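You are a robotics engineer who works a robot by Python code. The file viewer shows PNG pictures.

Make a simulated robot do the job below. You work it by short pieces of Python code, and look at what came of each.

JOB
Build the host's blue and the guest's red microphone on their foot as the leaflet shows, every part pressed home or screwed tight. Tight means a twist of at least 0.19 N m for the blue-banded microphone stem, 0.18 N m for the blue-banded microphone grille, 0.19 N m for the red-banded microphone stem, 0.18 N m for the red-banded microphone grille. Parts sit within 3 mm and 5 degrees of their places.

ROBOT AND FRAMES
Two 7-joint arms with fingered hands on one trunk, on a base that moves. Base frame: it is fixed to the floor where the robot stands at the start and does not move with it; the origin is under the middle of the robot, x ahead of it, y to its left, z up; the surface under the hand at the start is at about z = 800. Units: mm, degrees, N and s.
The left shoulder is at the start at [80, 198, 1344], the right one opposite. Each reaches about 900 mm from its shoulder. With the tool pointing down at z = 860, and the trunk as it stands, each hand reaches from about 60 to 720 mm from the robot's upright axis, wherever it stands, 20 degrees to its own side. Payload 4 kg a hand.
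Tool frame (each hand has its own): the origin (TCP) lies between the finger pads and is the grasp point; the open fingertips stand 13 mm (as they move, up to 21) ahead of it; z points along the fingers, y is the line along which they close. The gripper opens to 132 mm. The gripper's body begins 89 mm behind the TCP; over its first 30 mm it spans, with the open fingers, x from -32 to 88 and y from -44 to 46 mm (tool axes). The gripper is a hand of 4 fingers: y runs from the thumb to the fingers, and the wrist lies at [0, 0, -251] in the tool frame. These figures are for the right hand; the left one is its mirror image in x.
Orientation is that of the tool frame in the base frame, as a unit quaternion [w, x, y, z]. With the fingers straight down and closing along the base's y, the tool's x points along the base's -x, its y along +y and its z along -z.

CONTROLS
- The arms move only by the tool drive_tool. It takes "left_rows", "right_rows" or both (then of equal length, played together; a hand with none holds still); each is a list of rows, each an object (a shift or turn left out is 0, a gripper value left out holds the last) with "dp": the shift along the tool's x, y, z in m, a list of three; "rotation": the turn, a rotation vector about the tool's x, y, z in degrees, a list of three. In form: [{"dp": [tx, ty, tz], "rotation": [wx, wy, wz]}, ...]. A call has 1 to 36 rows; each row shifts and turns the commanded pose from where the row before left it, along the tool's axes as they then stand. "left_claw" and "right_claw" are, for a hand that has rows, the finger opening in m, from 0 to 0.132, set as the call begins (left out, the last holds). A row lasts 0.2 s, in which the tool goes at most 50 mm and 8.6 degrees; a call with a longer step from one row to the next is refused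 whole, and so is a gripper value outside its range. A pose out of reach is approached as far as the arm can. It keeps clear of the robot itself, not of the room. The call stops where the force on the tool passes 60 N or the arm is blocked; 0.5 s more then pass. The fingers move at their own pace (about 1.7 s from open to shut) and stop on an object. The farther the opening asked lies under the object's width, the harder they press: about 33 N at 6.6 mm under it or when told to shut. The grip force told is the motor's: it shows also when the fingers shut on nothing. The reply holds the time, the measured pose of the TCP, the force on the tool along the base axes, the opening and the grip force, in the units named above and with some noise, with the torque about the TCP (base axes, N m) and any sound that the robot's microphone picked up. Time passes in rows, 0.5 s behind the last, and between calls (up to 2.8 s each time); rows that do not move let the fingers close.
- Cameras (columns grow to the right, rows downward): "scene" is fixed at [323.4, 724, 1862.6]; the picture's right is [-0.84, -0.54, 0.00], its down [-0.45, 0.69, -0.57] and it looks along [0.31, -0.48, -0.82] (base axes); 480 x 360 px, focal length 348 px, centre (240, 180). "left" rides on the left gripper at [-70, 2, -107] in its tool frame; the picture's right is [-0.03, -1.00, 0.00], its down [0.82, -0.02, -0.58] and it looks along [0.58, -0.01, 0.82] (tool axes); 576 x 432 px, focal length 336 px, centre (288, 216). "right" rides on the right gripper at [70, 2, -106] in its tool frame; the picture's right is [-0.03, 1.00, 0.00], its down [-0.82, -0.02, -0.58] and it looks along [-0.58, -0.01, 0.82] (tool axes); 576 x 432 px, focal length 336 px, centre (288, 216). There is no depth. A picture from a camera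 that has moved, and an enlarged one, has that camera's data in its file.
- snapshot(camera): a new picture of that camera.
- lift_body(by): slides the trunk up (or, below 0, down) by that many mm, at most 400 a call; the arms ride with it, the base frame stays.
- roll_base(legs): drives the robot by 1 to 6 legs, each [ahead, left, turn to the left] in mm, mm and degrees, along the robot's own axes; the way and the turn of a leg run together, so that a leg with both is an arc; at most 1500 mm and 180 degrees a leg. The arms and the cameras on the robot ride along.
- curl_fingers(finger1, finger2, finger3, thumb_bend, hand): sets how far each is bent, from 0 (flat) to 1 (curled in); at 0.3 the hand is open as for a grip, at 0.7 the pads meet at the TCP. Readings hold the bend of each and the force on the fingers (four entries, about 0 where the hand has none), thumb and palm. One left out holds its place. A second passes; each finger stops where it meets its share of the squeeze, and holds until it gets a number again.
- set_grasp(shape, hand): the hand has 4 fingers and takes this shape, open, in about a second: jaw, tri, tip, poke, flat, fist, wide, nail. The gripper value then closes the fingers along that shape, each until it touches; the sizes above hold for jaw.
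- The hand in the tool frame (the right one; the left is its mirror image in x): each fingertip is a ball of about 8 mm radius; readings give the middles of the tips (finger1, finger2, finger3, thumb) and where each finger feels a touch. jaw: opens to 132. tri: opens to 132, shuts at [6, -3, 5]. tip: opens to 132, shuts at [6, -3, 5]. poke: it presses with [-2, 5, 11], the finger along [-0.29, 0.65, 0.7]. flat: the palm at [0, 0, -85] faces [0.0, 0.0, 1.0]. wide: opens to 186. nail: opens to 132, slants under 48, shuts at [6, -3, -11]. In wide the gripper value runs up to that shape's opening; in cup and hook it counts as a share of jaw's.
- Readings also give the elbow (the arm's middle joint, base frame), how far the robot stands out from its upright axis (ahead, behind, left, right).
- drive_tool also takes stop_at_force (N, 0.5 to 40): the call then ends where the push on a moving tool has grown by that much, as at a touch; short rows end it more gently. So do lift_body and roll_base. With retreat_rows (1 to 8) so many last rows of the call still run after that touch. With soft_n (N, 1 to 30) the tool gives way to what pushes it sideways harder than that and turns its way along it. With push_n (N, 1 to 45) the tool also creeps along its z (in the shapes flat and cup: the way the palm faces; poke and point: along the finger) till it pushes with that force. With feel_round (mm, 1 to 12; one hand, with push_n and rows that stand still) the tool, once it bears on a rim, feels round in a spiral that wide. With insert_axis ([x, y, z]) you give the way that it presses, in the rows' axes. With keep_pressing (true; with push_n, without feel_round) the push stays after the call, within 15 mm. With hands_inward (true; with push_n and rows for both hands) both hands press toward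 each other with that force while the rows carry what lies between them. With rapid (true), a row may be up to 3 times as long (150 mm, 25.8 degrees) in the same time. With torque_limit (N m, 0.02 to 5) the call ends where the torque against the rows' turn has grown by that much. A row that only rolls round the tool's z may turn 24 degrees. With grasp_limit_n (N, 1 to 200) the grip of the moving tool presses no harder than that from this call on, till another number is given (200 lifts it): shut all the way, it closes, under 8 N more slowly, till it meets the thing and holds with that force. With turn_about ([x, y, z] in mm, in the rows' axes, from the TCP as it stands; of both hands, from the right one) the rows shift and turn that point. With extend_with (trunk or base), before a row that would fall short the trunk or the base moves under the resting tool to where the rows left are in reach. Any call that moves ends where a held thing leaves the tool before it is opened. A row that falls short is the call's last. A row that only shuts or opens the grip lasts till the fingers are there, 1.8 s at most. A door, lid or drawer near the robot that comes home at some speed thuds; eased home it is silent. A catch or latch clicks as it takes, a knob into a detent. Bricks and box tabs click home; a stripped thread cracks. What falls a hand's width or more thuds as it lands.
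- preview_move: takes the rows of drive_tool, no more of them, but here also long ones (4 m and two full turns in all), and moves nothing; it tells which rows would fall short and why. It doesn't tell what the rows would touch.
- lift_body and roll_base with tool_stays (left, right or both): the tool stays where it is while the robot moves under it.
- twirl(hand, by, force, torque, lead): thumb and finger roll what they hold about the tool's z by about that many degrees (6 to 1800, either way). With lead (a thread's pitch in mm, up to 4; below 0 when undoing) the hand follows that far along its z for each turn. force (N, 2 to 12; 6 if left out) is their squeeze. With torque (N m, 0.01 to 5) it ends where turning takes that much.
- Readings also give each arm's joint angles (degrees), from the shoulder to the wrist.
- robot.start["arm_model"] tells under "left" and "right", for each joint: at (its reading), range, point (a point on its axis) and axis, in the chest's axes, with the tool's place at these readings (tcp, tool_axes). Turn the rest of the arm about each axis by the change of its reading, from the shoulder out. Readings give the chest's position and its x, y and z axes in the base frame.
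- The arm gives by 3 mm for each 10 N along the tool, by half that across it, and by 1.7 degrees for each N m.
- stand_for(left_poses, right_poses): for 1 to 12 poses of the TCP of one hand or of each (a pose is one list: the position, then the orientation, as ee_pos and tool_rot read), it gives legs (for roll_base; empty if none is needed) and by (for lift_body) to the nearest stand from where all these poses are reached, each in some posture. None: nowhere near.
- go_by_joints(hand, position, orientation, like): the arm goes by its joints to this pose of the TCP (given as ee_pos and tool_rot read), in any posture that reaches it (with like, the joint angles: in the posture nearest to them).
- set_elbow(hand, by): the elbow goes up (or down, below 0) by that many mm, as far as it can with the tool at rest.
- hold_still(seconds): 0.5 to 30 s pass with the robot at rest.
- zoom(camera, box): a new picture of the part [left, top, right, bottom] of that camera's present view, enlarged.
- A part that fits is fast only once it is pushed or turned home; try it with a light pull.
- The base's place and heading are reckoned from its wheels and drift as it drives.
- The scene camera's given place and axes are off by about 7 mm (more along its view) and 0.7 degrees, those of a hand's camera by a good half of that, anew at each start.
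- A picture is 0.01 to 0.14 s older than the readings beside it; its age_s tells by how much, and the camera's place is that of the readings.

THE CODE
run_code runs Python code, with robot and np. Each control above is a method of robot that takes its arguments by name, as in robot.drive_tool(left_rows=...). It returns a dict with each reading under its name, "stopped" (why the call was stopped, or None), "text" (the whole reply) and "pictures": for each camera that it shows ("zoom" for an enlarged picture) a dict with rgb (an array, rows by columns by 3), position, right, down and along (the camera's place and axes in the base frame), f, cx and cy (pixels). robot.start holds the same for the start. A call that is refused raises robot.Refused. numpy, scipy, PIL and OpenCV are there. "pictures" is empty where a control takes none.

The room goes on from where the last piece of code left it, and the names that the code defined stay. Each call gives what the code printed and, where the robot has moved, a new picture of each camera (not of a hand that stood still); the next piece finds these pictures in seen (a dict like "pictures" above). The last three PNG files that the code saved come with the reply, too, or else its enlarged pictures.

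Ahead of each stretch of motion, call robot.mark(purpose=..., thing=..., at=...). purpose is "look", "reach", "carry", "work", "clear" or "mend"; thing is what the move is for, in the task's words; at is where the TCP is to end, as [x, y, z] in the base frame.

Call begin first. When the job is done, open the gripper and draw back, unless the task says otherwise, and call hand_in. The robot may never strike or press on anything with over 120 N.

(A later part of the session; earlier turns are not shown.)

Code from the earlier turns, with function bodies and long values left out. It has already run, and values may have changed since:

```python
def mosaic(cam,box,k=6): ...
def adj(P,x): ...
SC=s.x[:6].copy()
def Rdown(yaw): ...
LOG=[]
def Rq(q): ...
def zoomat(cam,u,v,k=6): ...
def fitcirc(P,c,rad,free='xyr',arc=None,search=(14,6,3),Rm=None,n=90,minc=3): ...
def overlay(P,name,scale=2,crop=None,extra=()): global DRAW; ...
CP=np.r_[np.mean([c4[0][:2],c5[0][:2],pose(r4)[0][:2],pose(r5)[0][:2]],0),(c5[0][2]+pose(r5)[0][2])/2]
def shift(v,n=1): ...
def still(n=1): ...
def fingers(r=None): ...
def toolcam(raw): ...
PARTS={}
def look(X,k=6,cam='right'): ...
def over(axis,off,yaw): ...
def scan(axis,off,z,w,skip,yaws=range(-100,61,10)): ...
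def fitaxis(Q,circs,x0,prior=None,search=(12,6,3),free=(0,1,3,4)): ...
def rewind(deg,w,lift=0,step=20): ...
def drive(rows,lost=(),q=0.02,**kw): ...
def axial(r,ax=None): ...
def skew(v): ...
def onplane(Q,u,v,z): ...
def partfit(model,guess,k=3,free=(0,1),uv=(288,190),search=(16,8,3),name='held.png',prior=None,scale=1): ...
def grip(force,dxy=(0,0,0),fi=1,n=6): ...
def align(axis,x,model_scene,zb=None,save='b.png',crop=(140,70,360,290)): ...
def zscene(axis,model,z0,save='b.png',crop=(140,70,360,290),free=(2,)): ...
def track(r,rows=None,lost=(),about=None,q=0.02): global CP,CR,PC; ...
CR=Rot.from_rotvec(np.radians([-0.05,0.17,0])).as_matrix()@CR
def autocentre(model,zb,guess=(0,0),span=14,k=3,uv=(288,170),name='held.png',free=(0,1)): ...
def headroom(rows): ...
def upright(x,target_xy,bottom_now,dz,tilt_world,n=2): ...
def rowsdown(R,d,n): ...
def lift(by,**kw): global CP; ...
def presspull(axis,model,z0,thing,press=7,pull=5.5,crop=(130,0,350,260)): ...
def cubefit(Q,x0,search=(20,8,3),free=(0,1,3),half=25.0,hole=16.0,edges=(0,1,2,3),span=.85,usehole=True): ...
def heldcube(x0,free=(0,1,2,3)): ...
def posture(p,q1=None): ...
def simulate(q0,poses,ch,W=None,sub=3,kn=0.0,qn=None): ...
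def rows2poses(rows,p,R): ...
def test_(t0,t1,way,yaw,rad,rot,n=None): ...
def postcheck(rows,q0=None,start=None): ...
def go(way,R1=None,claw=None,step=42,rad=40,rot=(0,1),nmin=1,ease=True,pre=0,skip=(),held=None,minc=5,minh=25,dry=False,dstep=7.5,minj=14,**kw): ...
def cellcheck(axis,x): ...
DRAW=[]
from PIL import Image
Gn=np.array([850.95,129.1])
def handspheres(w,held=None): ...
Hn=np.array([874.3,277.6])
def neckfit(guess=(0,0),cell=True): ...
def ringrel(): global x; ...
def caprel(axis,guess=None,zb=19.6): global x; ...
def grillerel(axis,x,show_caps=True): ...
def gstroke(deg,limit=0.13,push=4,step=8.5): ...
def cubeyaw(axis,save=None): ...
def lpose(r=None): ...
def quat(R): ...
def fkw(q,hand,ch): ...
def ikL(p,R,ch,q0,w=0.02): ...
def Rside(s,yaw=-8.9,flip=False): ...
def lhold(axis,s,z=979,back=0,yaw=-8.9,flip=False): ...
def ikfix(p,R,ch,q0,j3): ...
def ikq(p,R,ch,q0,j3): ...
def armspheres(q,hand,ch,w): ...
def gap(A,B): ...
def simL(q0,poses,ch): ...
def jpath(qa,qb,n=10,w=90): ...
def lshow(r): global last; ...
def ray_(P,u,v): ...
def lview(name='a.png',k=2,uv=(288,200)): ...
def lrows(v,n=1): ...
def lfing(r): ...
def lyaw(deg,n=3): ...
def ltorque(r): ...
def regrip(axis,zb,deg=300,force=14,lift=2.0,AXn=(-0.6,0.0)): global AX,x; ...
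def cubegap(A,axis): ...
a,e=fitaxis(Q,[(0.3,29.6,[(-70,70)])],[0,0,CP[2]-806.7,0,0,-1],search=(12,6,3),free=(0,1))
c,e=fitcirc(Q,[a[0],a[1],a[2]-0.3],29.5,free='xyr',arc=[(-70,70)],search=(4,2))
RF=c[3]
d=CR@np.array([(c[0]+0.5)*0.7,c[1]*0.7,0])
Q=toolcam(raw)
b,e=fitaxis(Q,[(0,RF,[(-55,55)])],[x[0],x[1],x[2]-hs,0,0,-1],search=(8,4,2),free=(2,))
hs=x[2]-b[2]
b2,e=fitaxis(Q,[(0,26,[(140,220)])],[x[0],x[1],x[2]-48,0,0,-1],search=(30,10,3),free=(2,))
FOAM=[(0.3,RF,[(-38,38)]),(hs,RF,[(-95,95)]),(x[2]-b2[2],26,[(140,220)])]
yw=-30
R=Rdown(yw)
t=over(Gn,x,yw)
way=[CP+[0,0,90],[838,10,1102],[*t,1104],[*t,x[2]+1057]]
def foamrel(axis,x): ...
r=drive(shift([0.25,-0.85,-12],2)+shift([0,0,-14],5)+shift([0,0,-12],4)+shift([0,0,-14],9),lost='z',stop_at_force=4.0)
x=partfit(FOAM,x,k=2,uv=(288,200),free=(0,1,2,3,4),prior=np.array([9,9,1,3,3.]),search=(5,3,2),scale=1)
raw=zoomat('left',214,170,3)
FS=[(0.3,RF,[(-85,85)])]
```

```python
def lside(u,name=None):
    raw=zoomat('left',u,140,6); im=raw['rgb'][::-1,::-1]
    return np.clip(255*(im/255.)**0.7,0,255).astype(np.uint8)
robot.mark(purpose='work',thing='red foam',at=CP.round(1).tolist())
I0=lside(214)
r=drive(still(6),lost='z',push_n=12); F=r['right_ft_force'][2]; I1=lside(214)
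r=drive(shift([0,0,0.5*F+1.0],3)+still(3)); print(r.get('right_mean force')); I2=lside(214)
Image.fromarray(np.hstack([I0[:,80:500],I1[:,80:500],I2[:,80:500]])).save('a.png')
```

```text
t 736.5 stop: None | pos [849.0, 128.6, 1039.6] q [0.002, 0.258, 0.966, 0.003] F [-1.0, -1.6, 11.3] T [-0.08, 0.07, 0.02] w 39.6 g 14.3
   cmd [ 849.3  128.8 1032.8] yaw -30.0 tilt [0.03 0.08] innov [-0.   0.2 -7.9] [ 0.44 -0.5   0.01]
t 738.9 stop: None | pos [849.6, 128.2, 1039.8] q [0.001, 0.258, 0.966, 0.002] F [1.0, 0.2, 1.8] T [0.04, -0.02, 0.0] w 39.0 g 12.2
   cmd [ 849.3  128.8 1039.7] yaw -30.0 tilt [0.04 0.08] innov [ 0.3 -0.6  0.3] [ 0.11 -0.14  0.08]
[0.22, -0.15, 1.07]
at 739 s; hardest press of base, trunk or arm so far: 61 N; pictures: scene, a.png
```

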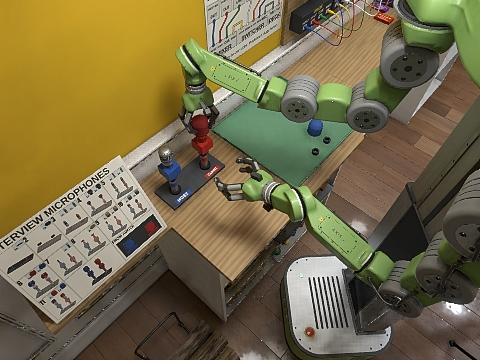

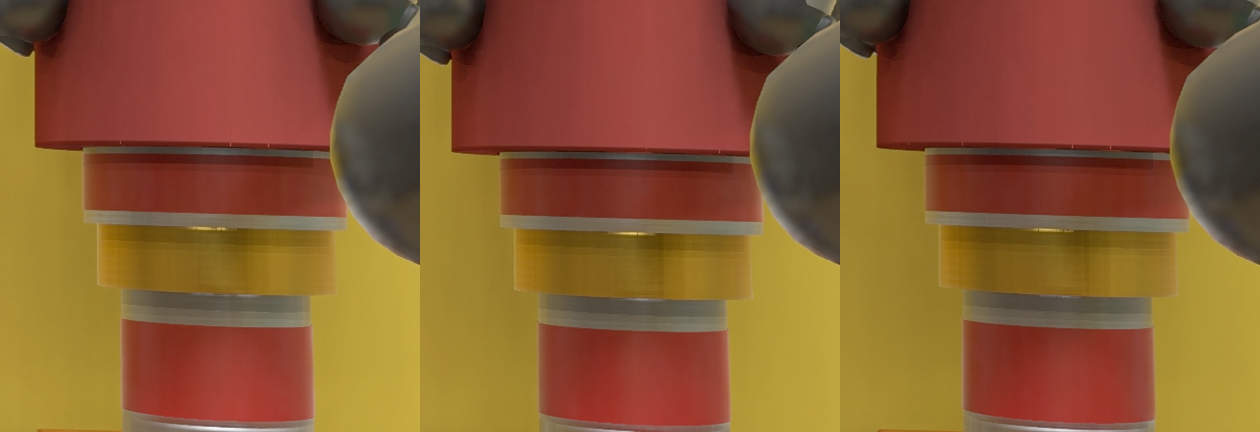

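```python
r=drive(shift([0,0,2.0],1)+still(3)); print(r.get('right_mean force')); I3=lside(214)
Image.fromarray(np.hstack([I2[:,80:500],I3[:,80:500]])).save('a.png')
fB=np.array(PARTS['foamB'][:2]); P=look([*fB,835],6,'scene')
s,e=fitaxis(P,[(0.3,RF,[(-80,80)])],[*fB,806.7,0,0,1],search=(6,3,2),free=(0,1)); print(s,e); overlay(P,'b.png',2); fB=s[:2]; PARTS['foamB'][:2]=list(fB)
scan(fB,(0,0),836,70,('foamB',),range(-75,46,15))
```

```text
t 740.2 stop: None | pos [849.9, 128.2, 1039.8] q [0.0, 0.257, 0.966, 0.002] F [0.3, 0.3, -1.2] T [0.0, 0.01, 0.04] w 39.4 g 13.8
   cmd [ 849.3  128.8 1041. ] yaw -30.0 tilt [0.04 0.09] innov [ 0.6 -0.6 -1.9] [ 0.14 -0.02  0.19]
[0.61, -0.21, -1.56]
[ 582.94516916 -265.92906878  806.7           0.            0.        ] 0.03508608645456764
[(-75, 6, 'cellA'), (-60, 13, 'cellA'), (-45, 24, 'cellA'), (-30, 36, 'cellA'), (-15, 43, 'cellA'), (0, 31, 'cellA'), (15, 19, 'cellA'), (30, 10, 'cellA'), (45, 5, 'cellA')]
at 740 s; hardest press of base, trunk or arm so far: 61 N; pictures: scene, a.png, b.png
```

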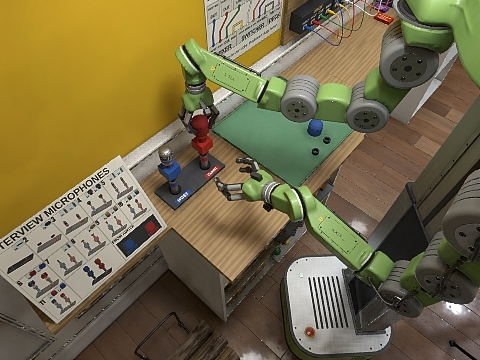

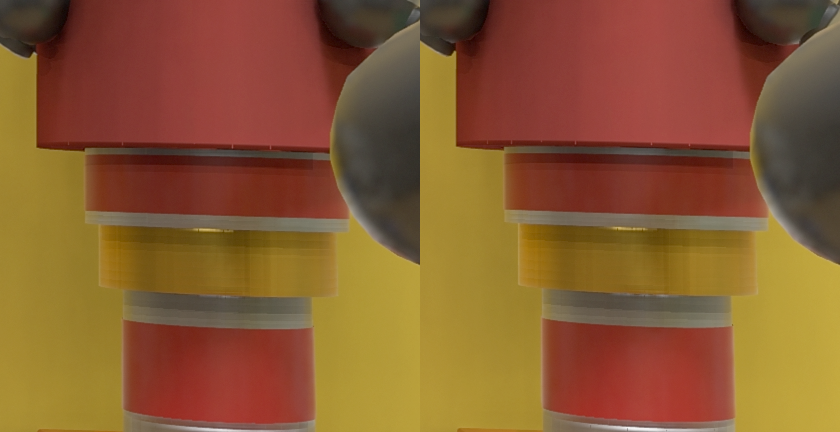

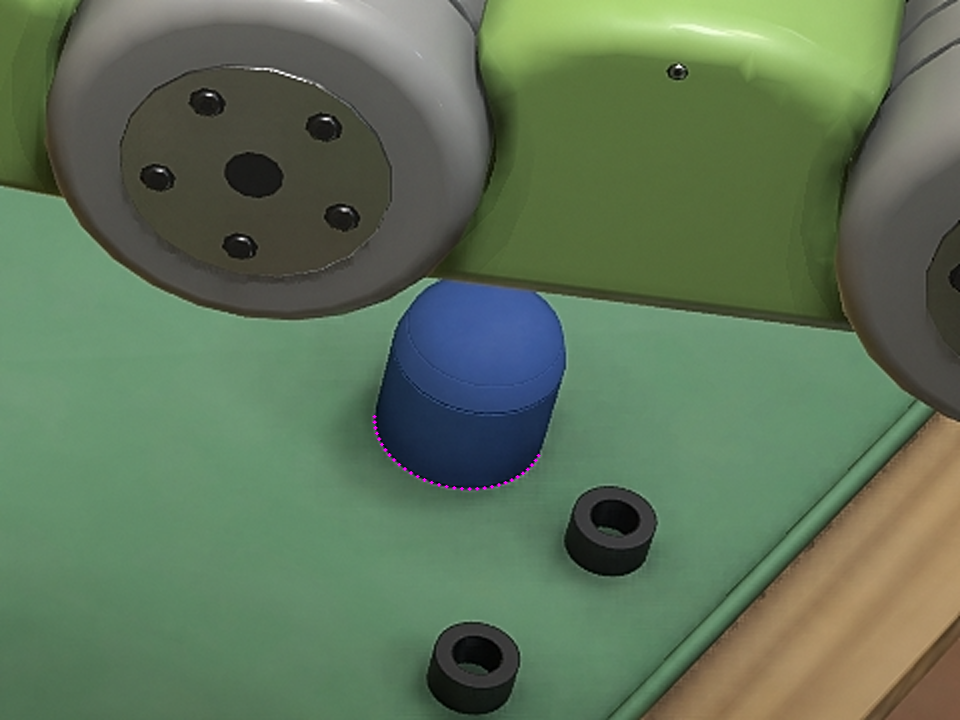

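```python
robot.mark(purpose='clear',thing='red foam',at=(CP+[0,0,60]).round(1).tolist())
r=drive(still(2),right_claw=0.070)
PARTS['G']=[*Gn,29,1071]
yw=-25; R=Rdown(yw)
way=[CP+[0,0,66],[815,10,1098],[720,-160,965],[*fB,915],[*fB,893]]
robot.mark(purpose='reach',thing='blue foam',at=[*fB.round(1),836])
r=go(way,R,claw=70,rad=30,rot=(0.15,0.9),step=40,minj=24,minc=4)
raw=zoomat('right',288,150,2); Q=toolcam(raw)
a,e=fitaxis(Q,[(0.3,RF,[(-70,70)])],[0,0,CP[2]-806.7,0,0,-1],search=(12,6,3),free=(0,1)); print(a,e); overlay(Q,'held.png',1)
```

```text
t 741.8 stop: None | pos [847.8, 128.2, 1041.7] q [0.0, 0.258, 0.966, 0.002] F [-0.3, -0.4, -0.5] T [-0.03, 0.0, 0.0] w 69.5 g 0.1
   cmd [ 849.2  128.8 1041.2] yaw -30.0 tilt [0.04 0.09] innov [-1.5 -0.6  0.7] [ 0.13 -0.02  0.08]
   clearance [('G', 7.1, 2), ('foamB', 17.5, 17), ('Gr', 38.0, 0), ('H', 64.2, 0)]
   headroom 68 far 521
   J3x min 37.0 at 9 | j3 max 86.0 j6 max 150.0 j7 28.0 82.0 end [ 85. -36.  73.  55. 143. 113.  29.]
t 745.8 stop: None | pos [583.2, -266.4, 892.6] q [0.001, 0.215, 0.977, 0.002] F [-0.3, -0.3, 0.4] T [-0.01, -0.03, 0.0] w 69.5 g 0.1
   cmd [ 583.2 -266.1  892.6] yaw -25.0 tilt [0.02 0.03] innov [ 0.3 -0.5 -0.4] [ 0.2  -0.16  0.18]
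[-1.79629016 -0.38118857 85.93583713  0.          0.        ] 0.22685330548694915
at 746 s; hardest press of base, trunk or arm so far: 61 N; pictures: scene, right, held.png
```

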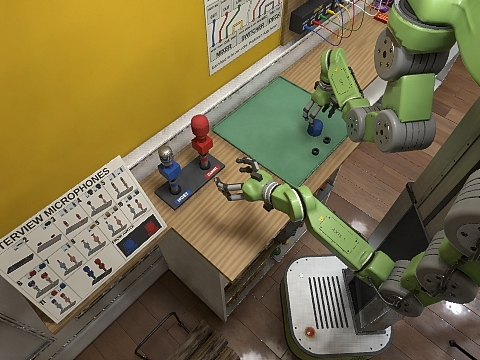

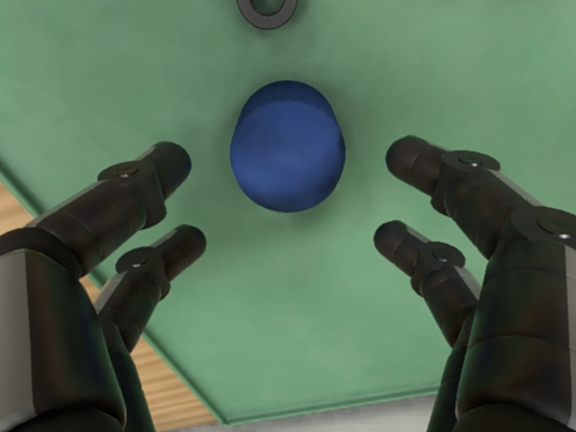

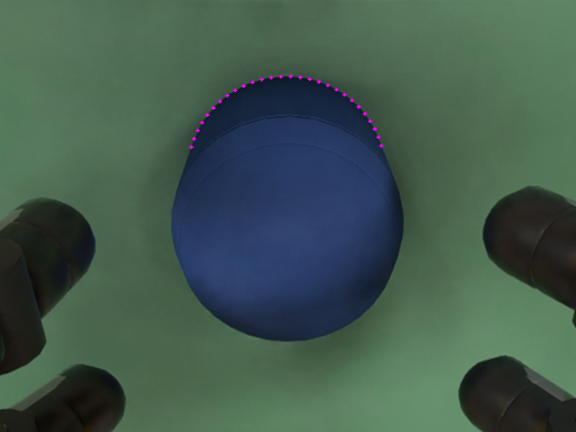

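```python
d=CR@np.array([(a[0]+1.5)*0.7,a[1]*0.7,0])
r=go([np.r_[CP[:2]+d[:2],875],np.r_[CP[:2]+d[:2],836]],Rdown(yw),step=20,rad=5,skip=('foamB',),nmin=4)
x=partfit(FOAM,[-1.5,0,CP[2]-806.7],k=2,uv=(288,200),free=(0,1,2),search=(8,4,2),scale=1)
assert np.hypot(x[0]+1.5,x[1])<3
r=grip(14,n=6)
x=partfit(FOAM,[-1.8,x[1],28.6],k=2,uv=(288,200),free=(0,1,2),search=(8,4,2),scale=1)
yw=-20; R=Rdown(yw); t=over(Hn,x,yw)
way=[CP+[0,0,60],[720,-150,970],[800,30,1112],[830,180,1115],[*t,1106],[*t,x[2]+1057]]
rows,m,Q_=go(way,R,skip=('foamB',),rad=30,held=(29,-28,x[2]),dry=True,step=42)
ch0=np.array(last['chest position']); AL=armspheres(last['left_joint angles'],'left',ch0,76); print(len(rows),round(min(gap(AL,armspheres(q,'right',ch0,40)) for q in Q_)))
```

```text
clearance [('cellA', 40.2, 4), ('cellB', 54.3, 4), ('wall', 284.5, 1), ('Gc', 376.8, 0)]
   headroom 201 far 473
   J3x min 69.0 at 0 | j3 max 71.0 j6 max 112.0 j7 30.0 34.0 end [ 84. -30.  62.  52. 148. 103.  34.]
t 747.4 stop: None | pos [582.3, -265.8, 837.1] q [0.001, 0.215, 0.977, 0.001] F [0.4, 0.6, 0.4] T [-0.01, 0.02, 0.0] w 69.5 g 0.1
   cmd [ 583.  -266.2  836.4] yaw -25.0 tilt [0.01 0.01] innov [-1.   0.6  1.1] [ 0.09 -0.14  0.18]
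   part in tool [-1.87  0.23 30.49  0.    0.  ] 0.27
t 749.9 stop: None | pos [582.3, -265.9, 837.1] q [0.001, 0.215, 0.977, 0.001] F [0.3, -0.4, -0.4] T [0.06, 0.03, 0.02] w 38.4 g 14.3
   cmd [ 583.  -266.2  836.4] yaw -25.0 tilt [0.01 0.01] innov [-0.7  0.3  0.7] [ 0.08 -0.13  0.21]
   tips [[18.0, 27.7, 4.3], [-18.3, 28.0, 5.0], [-17.7, -28.7, 5.1], [19.0, -23.1, 3.7]] ff [13.1, 11.7, 15.3, 0.0, 8.9, 0.0] touch [[16.6, 23.4, 4.8], [-14.5, 23.8, 5.3], [-16.5, -25.7, 5.5], [18.5, -20.6, 4.2]]
   part in tool [-1.71 -0.59 29.43  0.    0.  ] 0.58
   clearance [('H', 8.6, 20), ('G', 12.8, 14), ('cellA', 25.7, 0), ('Hr', 56.6, 20)]
   headroom 42 far 596
   J3x min 32.0 at 8 | j3 max 90.0 j6 max 154.0 j7 31.0 89.0 end [  6.  44.  32.  31. 130. 135.  89.]
21 143
at 750 s; hardest press of base, trunk or arm so far: 61 N; pictures: scene, right, held.png
```

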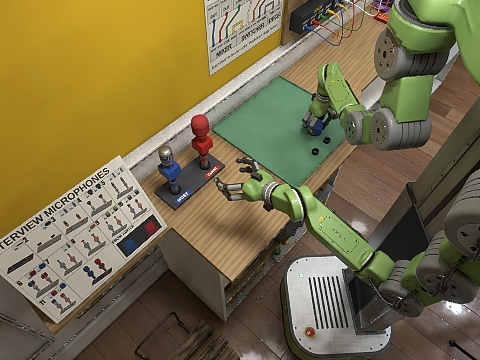

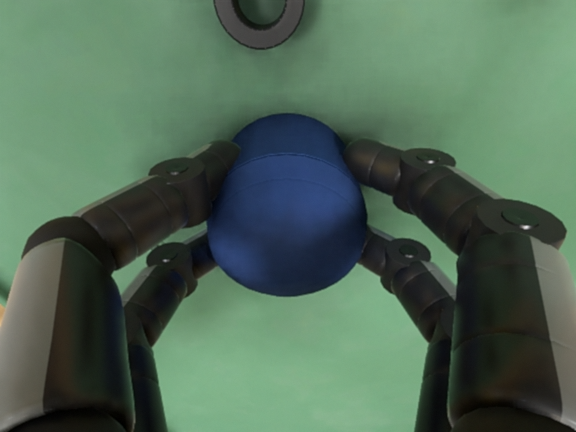

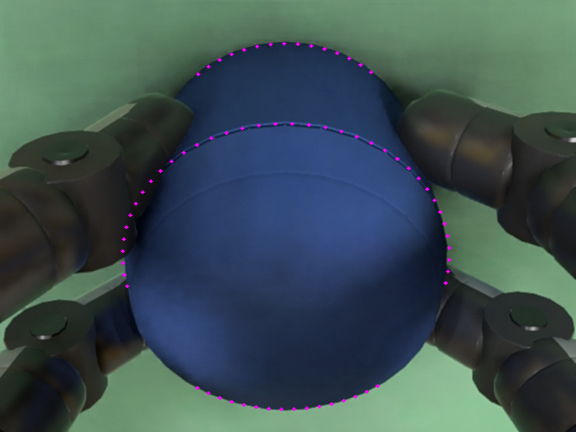

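```python
robot.mark(purpose='carry',thing='blue foam',at=[*t.round(1),1042])
way=[CP+[0,0,60],[740,-160,975],[820,10,1120],[850,190,1122],[*t,1108],[*t,x[2]+1057]]
r=go(way,R,skip=('foamB',),rad=30,held=(29,-28,x[2]),step=42)
del PARTS['foamB']; fingers()
x=partfit(FOAM,x,k=2,uv=(288,200),free=(0,1,2,3,4),prior=np.array([9,9,1,3,3.]),search=(5,3,2),scale=1)
raw=zoomat('left',365,200,3); Image.fromarray(raw['rgb'][::-1,::-1]).resize((1152,864),Image.LANCZOS).save('a.png')
foamrel(Hn,x)
```

```text
clearance [('H', 8.6, 20), ('G', 20.3, 17), ('cellA', 25.7, 0), ('Hr', 56.6, 20)]
   headroom 56 far 596
   J3x min 45.0 at 5 | j3 max 86.0 j6 max 153.0 j7 30.0 89.0 end [  6.  44.  31.  31. 130. 135.  89.]
t 754.6 stop: None | pos [872.0, 278.7, 1088.1] q [-0.001, 0.174, 0.985, 0.0] F [0.5, -0.9, -0.3] T [-0.02, 0.0, 0.0] w 37.0 g 14.3
   cmd [ 872.6  278.7 1087.1] yaw -20.0 tilt [0.   0.03] innov [-0.9 -0.   1.7] [ 0.02  0.11 -0.04]
   tips [[18.3, 26.6, 5.8], [-18.2, 26.6, 4.1], [-17.7, -28.7, 5.1], [17.2, -23.6, 5.5]] ff [11.9, 13.2, 15.0, 0.0, 13.8, 0.0] touch [[16.2, 21.8, 5.7], [-15.0, 22.7, 4.3], [-15.6, -26.0, 4.6], [17.6, -22.4, 4.7]]
   part in tool [-1.360e+00 -9.900e-01  3.085e+01  2.000e-02  7.000e-02] 0.26
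   scene grille [ 874.13  277.59 1002.2     0.      0.  ] 0.03
   dz -1.5 [ 874.46  277.39 1054.73    0.      0.  ] 0.04
   dz 0 [ 873.49  278.17 1056.23    0.      0.  ] 0.2
   dz 1.5 [ 872.53  278.95 1057.73    0.      0.  ] 0.16
   cmd [ 873.56  277.34 1056.23]
at 755 s; hardest press of base, trunk or arm so far: 61 N; pictures: scene, right, held.png, a.png, b.png
```

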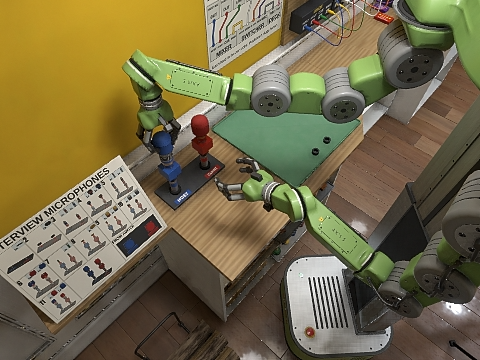

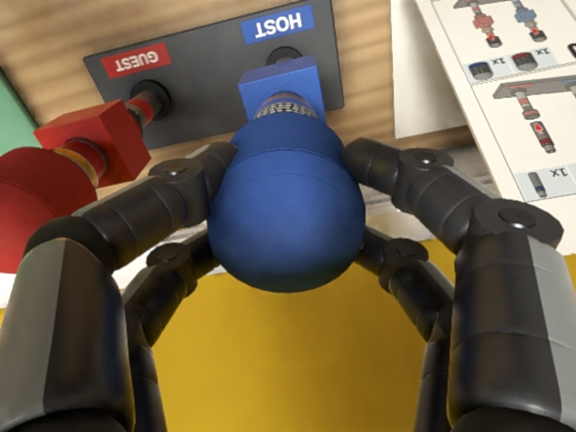

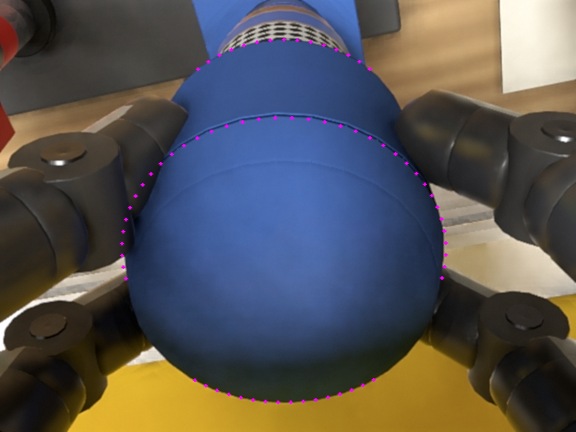

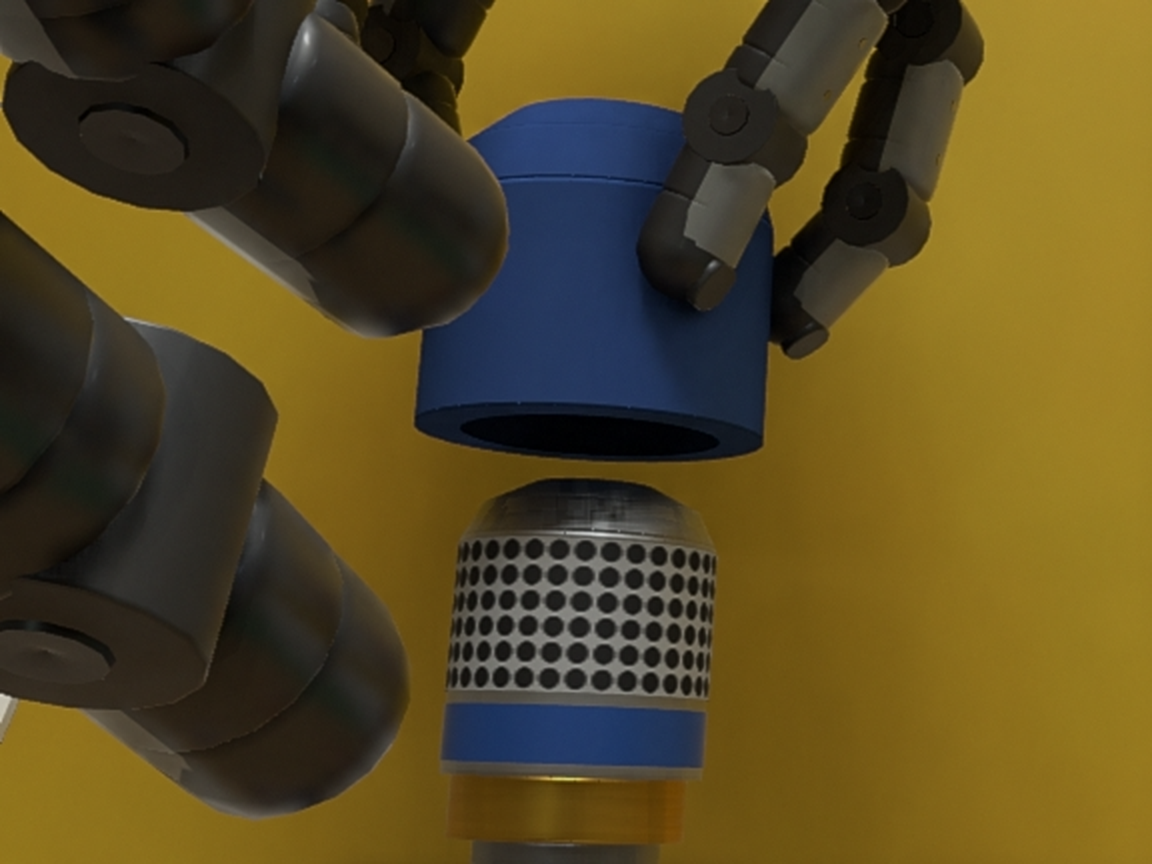

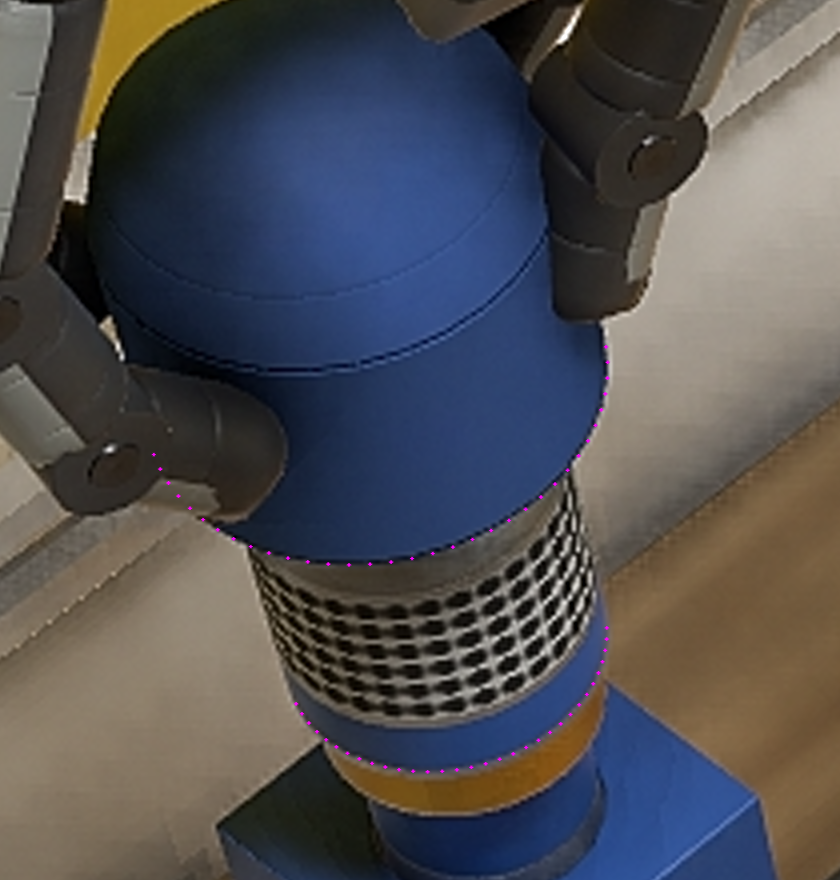

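```python
r=drive(shift([0.6,-0.55,-12],2)+shift([0,0,-14],5)+shift([0,0,-12],4)+shift([0,0,-13],9),lost='z',stop_at_force=4.0)
fingers()
raw=zoomat('left',365,170,3); Image.fromarray(raw['rgb'][::-1,::-1]).resize((1152,864),Image.LANCZOS).save('a.png')
print(zscene(Hn,FS,CP[2]-x[2],crop=(140,70,350,290)))
```

```text
t 758.6 stop: stopped in row 17 (right hand): the force on the tool changed by as much as was asked; the commanded pose now lies on the row's line, as far along as the tool got | pos [874.1, 277.3, 1044.5] q [-0.001, 0.174, 0.985, 0.001] F [0.7, -0.8, 0.5] T [0.04, 0.1, 0.01] w 38.1 g 14.2
   cmd [ 873.5  278.  1044.5] yaw -20.0 tilt [0.03 0.03] innov [ 0.9 -0.9  8.4] [-0.02 -0.2  -0.09]
   !! heard: snap
   tips [[18.3, 26.6, 5.8], [-18.2, 26.6, 3.5], [-18.5, -28.8, 3.7], [17.2, -23.6, 5.5]] ff [14.1, 12.5, 16.8, 0.0, 13.7, 0.0] touch [[16.1, 21.8, 5.6], [-14.9, 23.1, 3.8], [-16.6, -24.1, 4.9], [16.0, -22.5, 4.8]]
(array([ 874.3,  277.6, 1012.1,    0. ,    0. ]), 0.23)
at 759 s; hardest press of base, trunk or arm so far: 61 N; pictures: scene, right, a.png, b.png
```

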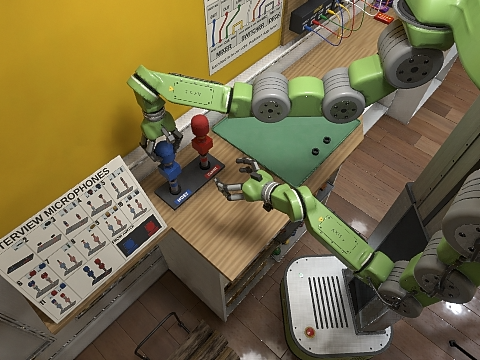

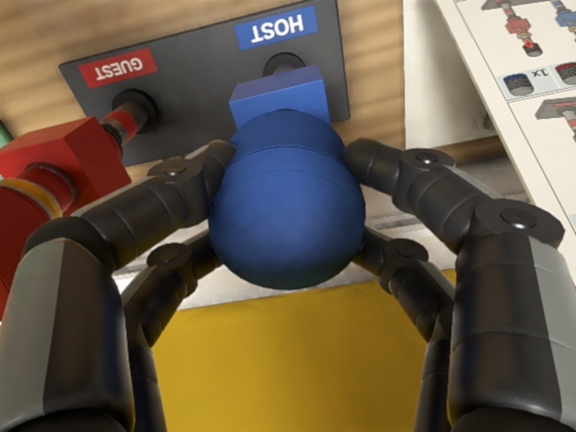

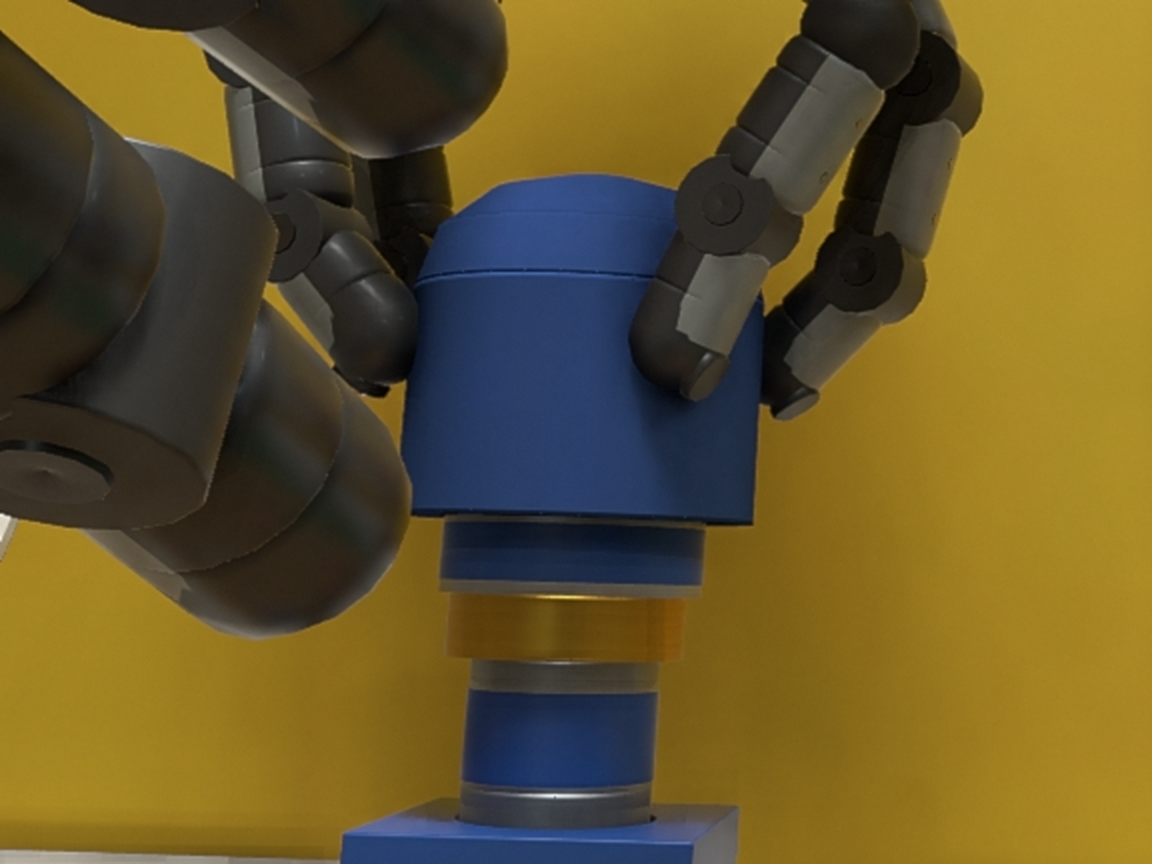

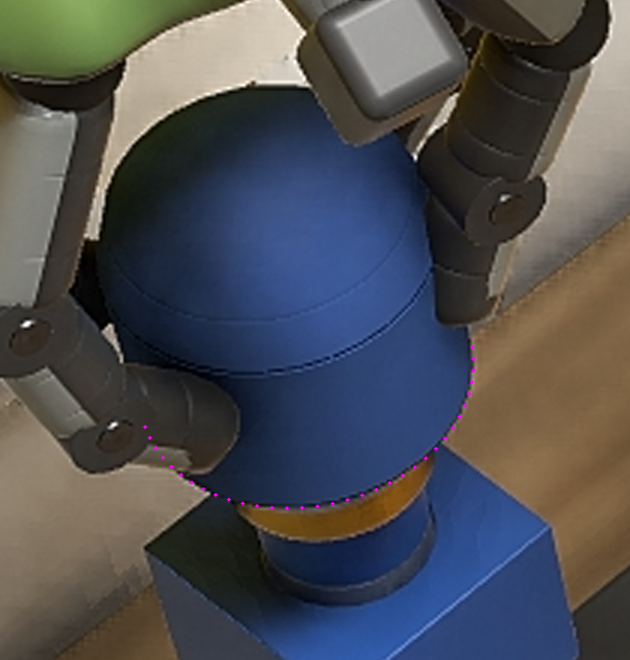

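```python
robot.mark(purpose='work',thing='blue foam',at=CP.round(1).tolist())
I0=lside(367)
r=drive(still(6),lost='z',push_n=12); F=r['right_ft_force'][2]; I1=lside(367)
r=drive(shift([0,0,0.5*F+2.6],3)+still(3)); print(r.get('right_mean force')); I2=lside(367)
Image.fromarray(np.hstack([I0[:,80:500],I1[:,80:500],I2[:,80:500]])).save('a.png')
```

```text
t 760.3 stop: None | pos [872.7, 277.9, 1043.8] q [0.001, 0.174, 0.985, 0.002] F [-0.8, -2.2, 11.1] T [-0.06, 0.1, 0.01] w 38.3 g 14.2
   cmd [ 873.4  278.  1037.1] yaw -20.0 tilt [0.03 0.03] innov [-0.6  0.5 -7.4] [ 0.36 -0.43 -0.06]
t 762.0 stop: None | pos [873.6, 278.4, 1044.0] q [0.0, 0.176, 0.984, 0.004] F [0.2, -0.2, -1.4] T [0.01, 0.04, -0.05] w 38.2 g 14.4
   cmd [ 873.5  278.  1044.6] yaw -20.0 tilt [0.03 0.04] innov [ 0.2  0.4 -1.3] [ 0.42 -0.05 -0.27]
[0.49, -0.64, -0.67]
at 762 s; hardest press of base, trunk or arm so far: 61 N; pictures: scene, a.png
```

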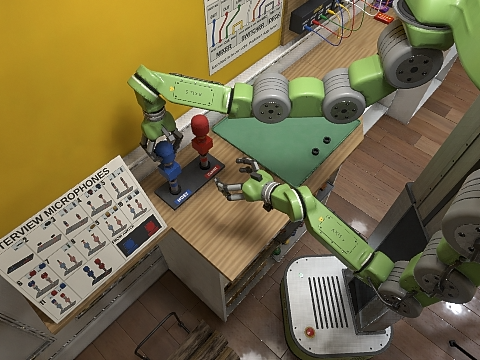

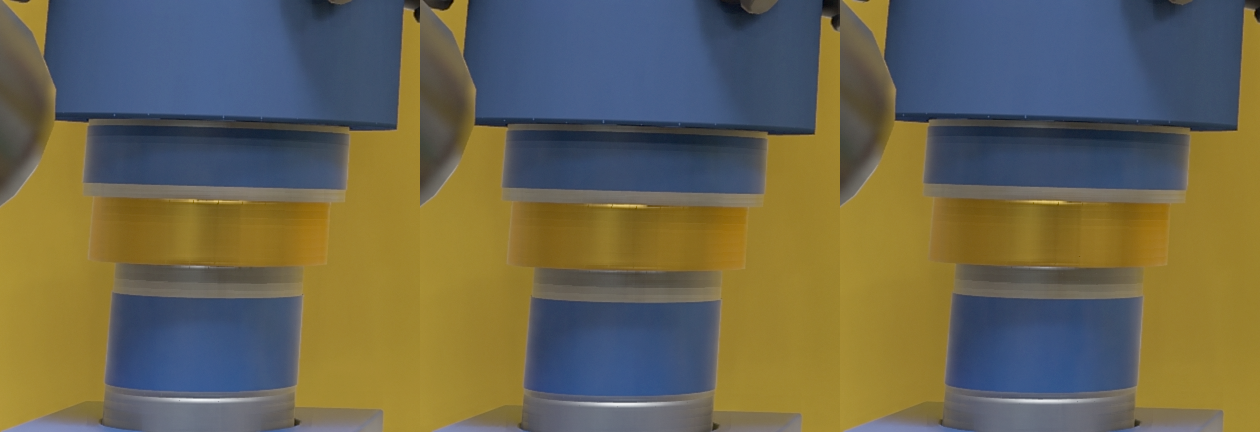

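```python
r=drive(shift([0,0,1.4],1)+still(3)); print(r.get('right_mean force')); I3=lside(367)
Image.fromarray(np.hstack([I2[:,80:500],I3[:,80:500]])).save('a.png')
assert r['right_mean force'][2]<-1.2 and 'pop' not in r['text']
robot.mark(purpose='clear',thing='blue foam',at=[770,60,1110])
r=drive(still(2),right_claw=0.072)
PARTS['H']=[*Hn,29,1071]
way=[CP+[0,0,68],[800,200,1112],[740,20,1060]]
rows,m,Q_=go(way,Rdown(-20),claw=100,rad=35,dry=True)
ch0=np.array(last['chest position']); AL=armspheres(last['left_joint angles'],'left',ch0,76); print(len(rows),round(min(gap(AL,armspheres(q,'right',ch0,100)) for q in Q_)))
```

```text
t 763.3 stop: None | pos [874.0, 278.5, 1044.2] q [0.0, 0.176, 0.984, 0.004] F [-0.7, -1.1, -3.9] T [0.04, 0.05, 0.0] w 38.1 g 14.1
   cmd [ 873.5  278.  1046. ] yaw -20.0 tilt [0.03 0.04] innov [0.7 0.8 0.6] [ 0.41 -0.05 -0.27]
[-0.48, -0.74, -4.05]
t 765.3 stop: None | pos [873.5, 278.5, 1044.0] q [0.0, 0.175, 0.985, 0.003] F [0.4, -1.2, 0.2] T [0.0, 0.04, -0.03] w 71.2 g 0.0
   cmd [ 873.5  278.  1045.3] yaw -20.0 tilt [0.03 0.04] innov [ 0.   0.5 -2. ] [ 0.3  -0.03 -0.14]
   clearance [('H', 9.7, 0), ('G', 14.9, 7), ('Hr', 42.5, 0), ('Hc', 71.0, 0)]
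   headroom 39 far 599
   J3x min 9.0 at 10 | j3 max 93.0 j6 max 153.0 j7 55.0 93.0 end [ 31. -29.  93.  48. 120. 148.  55.]
11 100
at 765 s; hardest press of base, trunk or arm so far: 61 N; pictures: scene, right, a.png
```

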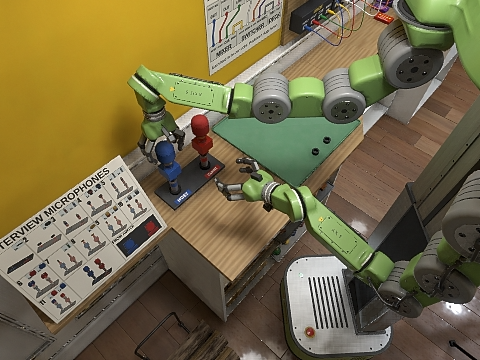

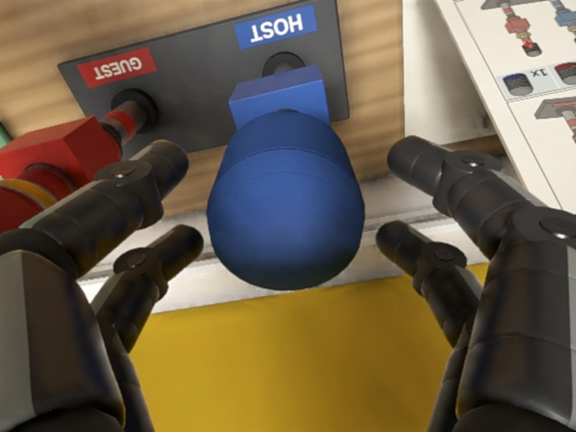

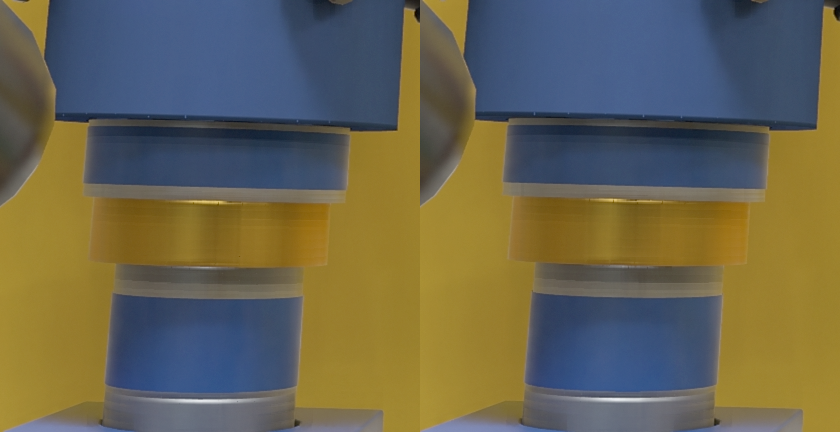

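```python
way=[CP+[0,0,75],[848,130,1124],[805,-80,1085]]
robot.mark(purpose='clear',thing='blue foam',at=way[-1])
r=go(way,Rdown(-20),claw=100,rad=30,minj=25)
P=mosaic('scene',[120,95,280,215],6); P=adj(P,SC); Image.fromarray(P['rgb']).save('b.png')
Pl=mosaic('left',[144,0,432,216],4); Image.fromarray(np.clip(255*(Pl['rgb'][::-1,::-1]/255.)**0.8,0,255).astype(np.uint8)).save('a.png')
cubeyaw(Hn); cubeyaw(Gn)
for ax_ in(Hn,Gn):
    Pz=look([*ax_,1030],6,'scene')
    print('foam',fitaxis(Pz,[(0.3,RF,[(-85,85)]),(hs,RF,[(-85,85)])],[*ax_,1012.3,0,0,1],search=(4,2),free=(0,1,3,4))[0].round(2))
print([ (l['t'],[s_ for s_ in l['text'].split('\n') if 'heard' in s_]) for l in LOG if 'heard' in l['text']])
print([s_ for s_ in last['text'].split('\n') if 'hardest' in s_ or 'stops' in s_])
```

```text
clearance [('H', 9.7, 0), ('G', 23.9, 8), ('Hr', 42.5, 0), ('Hc', 71.0, 0)]
   headroom 68 far 599
   J3x min 99.0 at 0 | j3 max 88.0 j6 max 150.0 j7 43.0 93.0 end [ 44.  -6.  88.  30. 122. 145.  43.]
t 768.4 stop: None | pos [805.5, -78.4, 1085.8] q [0.001, 0.174, 0.985, -0.001] F [0.4, 0.0, 0.5] T [-0.02, -0.01, -0.02] w 98.6 g 0.1
   cmd [ 805.1  -79.7 1085.6] yaw -20.0 tilt [ 0.01 -0.02] innov [0.5 1.6 0.8] [-0.13 -0.09 -0.04]
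   cube [873.57 278.6  966.    -8.16   0.     0.  ] 0.3
   cube [849.42 129.74 966.    -8.65   0.     0.  ] 0.43
foam [ 8.7411e+02  2.7752e+02  1.0123e+03  4.3000e-01 -1.3000e-01]
foam [ 8.5122e+02  1.2874e+02  1.0123e+03 -9.0000e-02  5.0000e-02]
[(292.0, ['heard: snap']), (314.7, ['heard: snap']), (346.1, ['heard: snap']), (374.1, ['heard: snap']), (375.5, ['heard: pop']), (377.7, ['heard: snap']), (522.6, ['heard: snap']), (544.9, ['heard: snap']), (734.8, ['heard: snap']), (758.6, ['heard: snap'])]
['hardest press of base, trunk or arm so far: 61 N', 'stops so far: 1']
at 768 s; hardest press of base, trunk or arm so far: 61 N; pictures: scene, right, b.png, a.png
```

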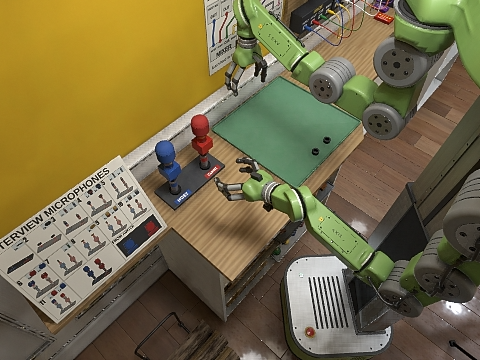

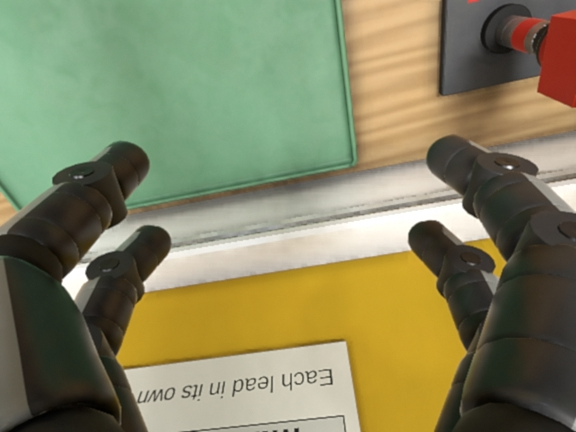

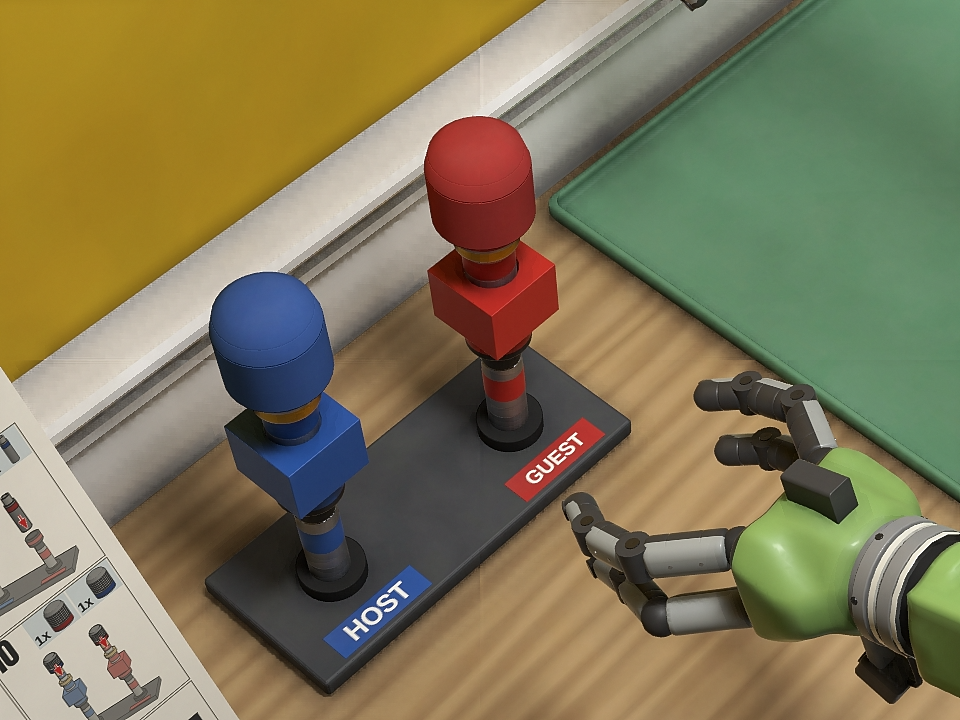

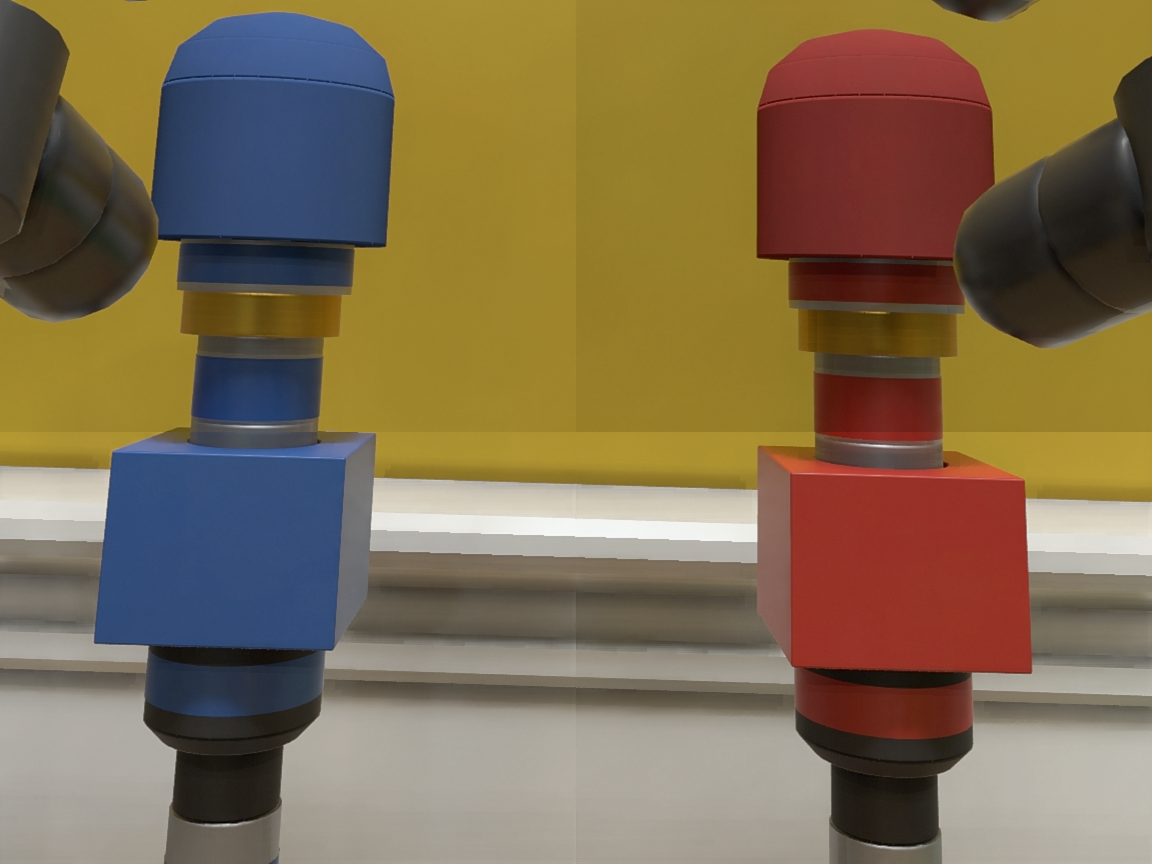

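Request:
hand_in()

```text
Handed in.
```

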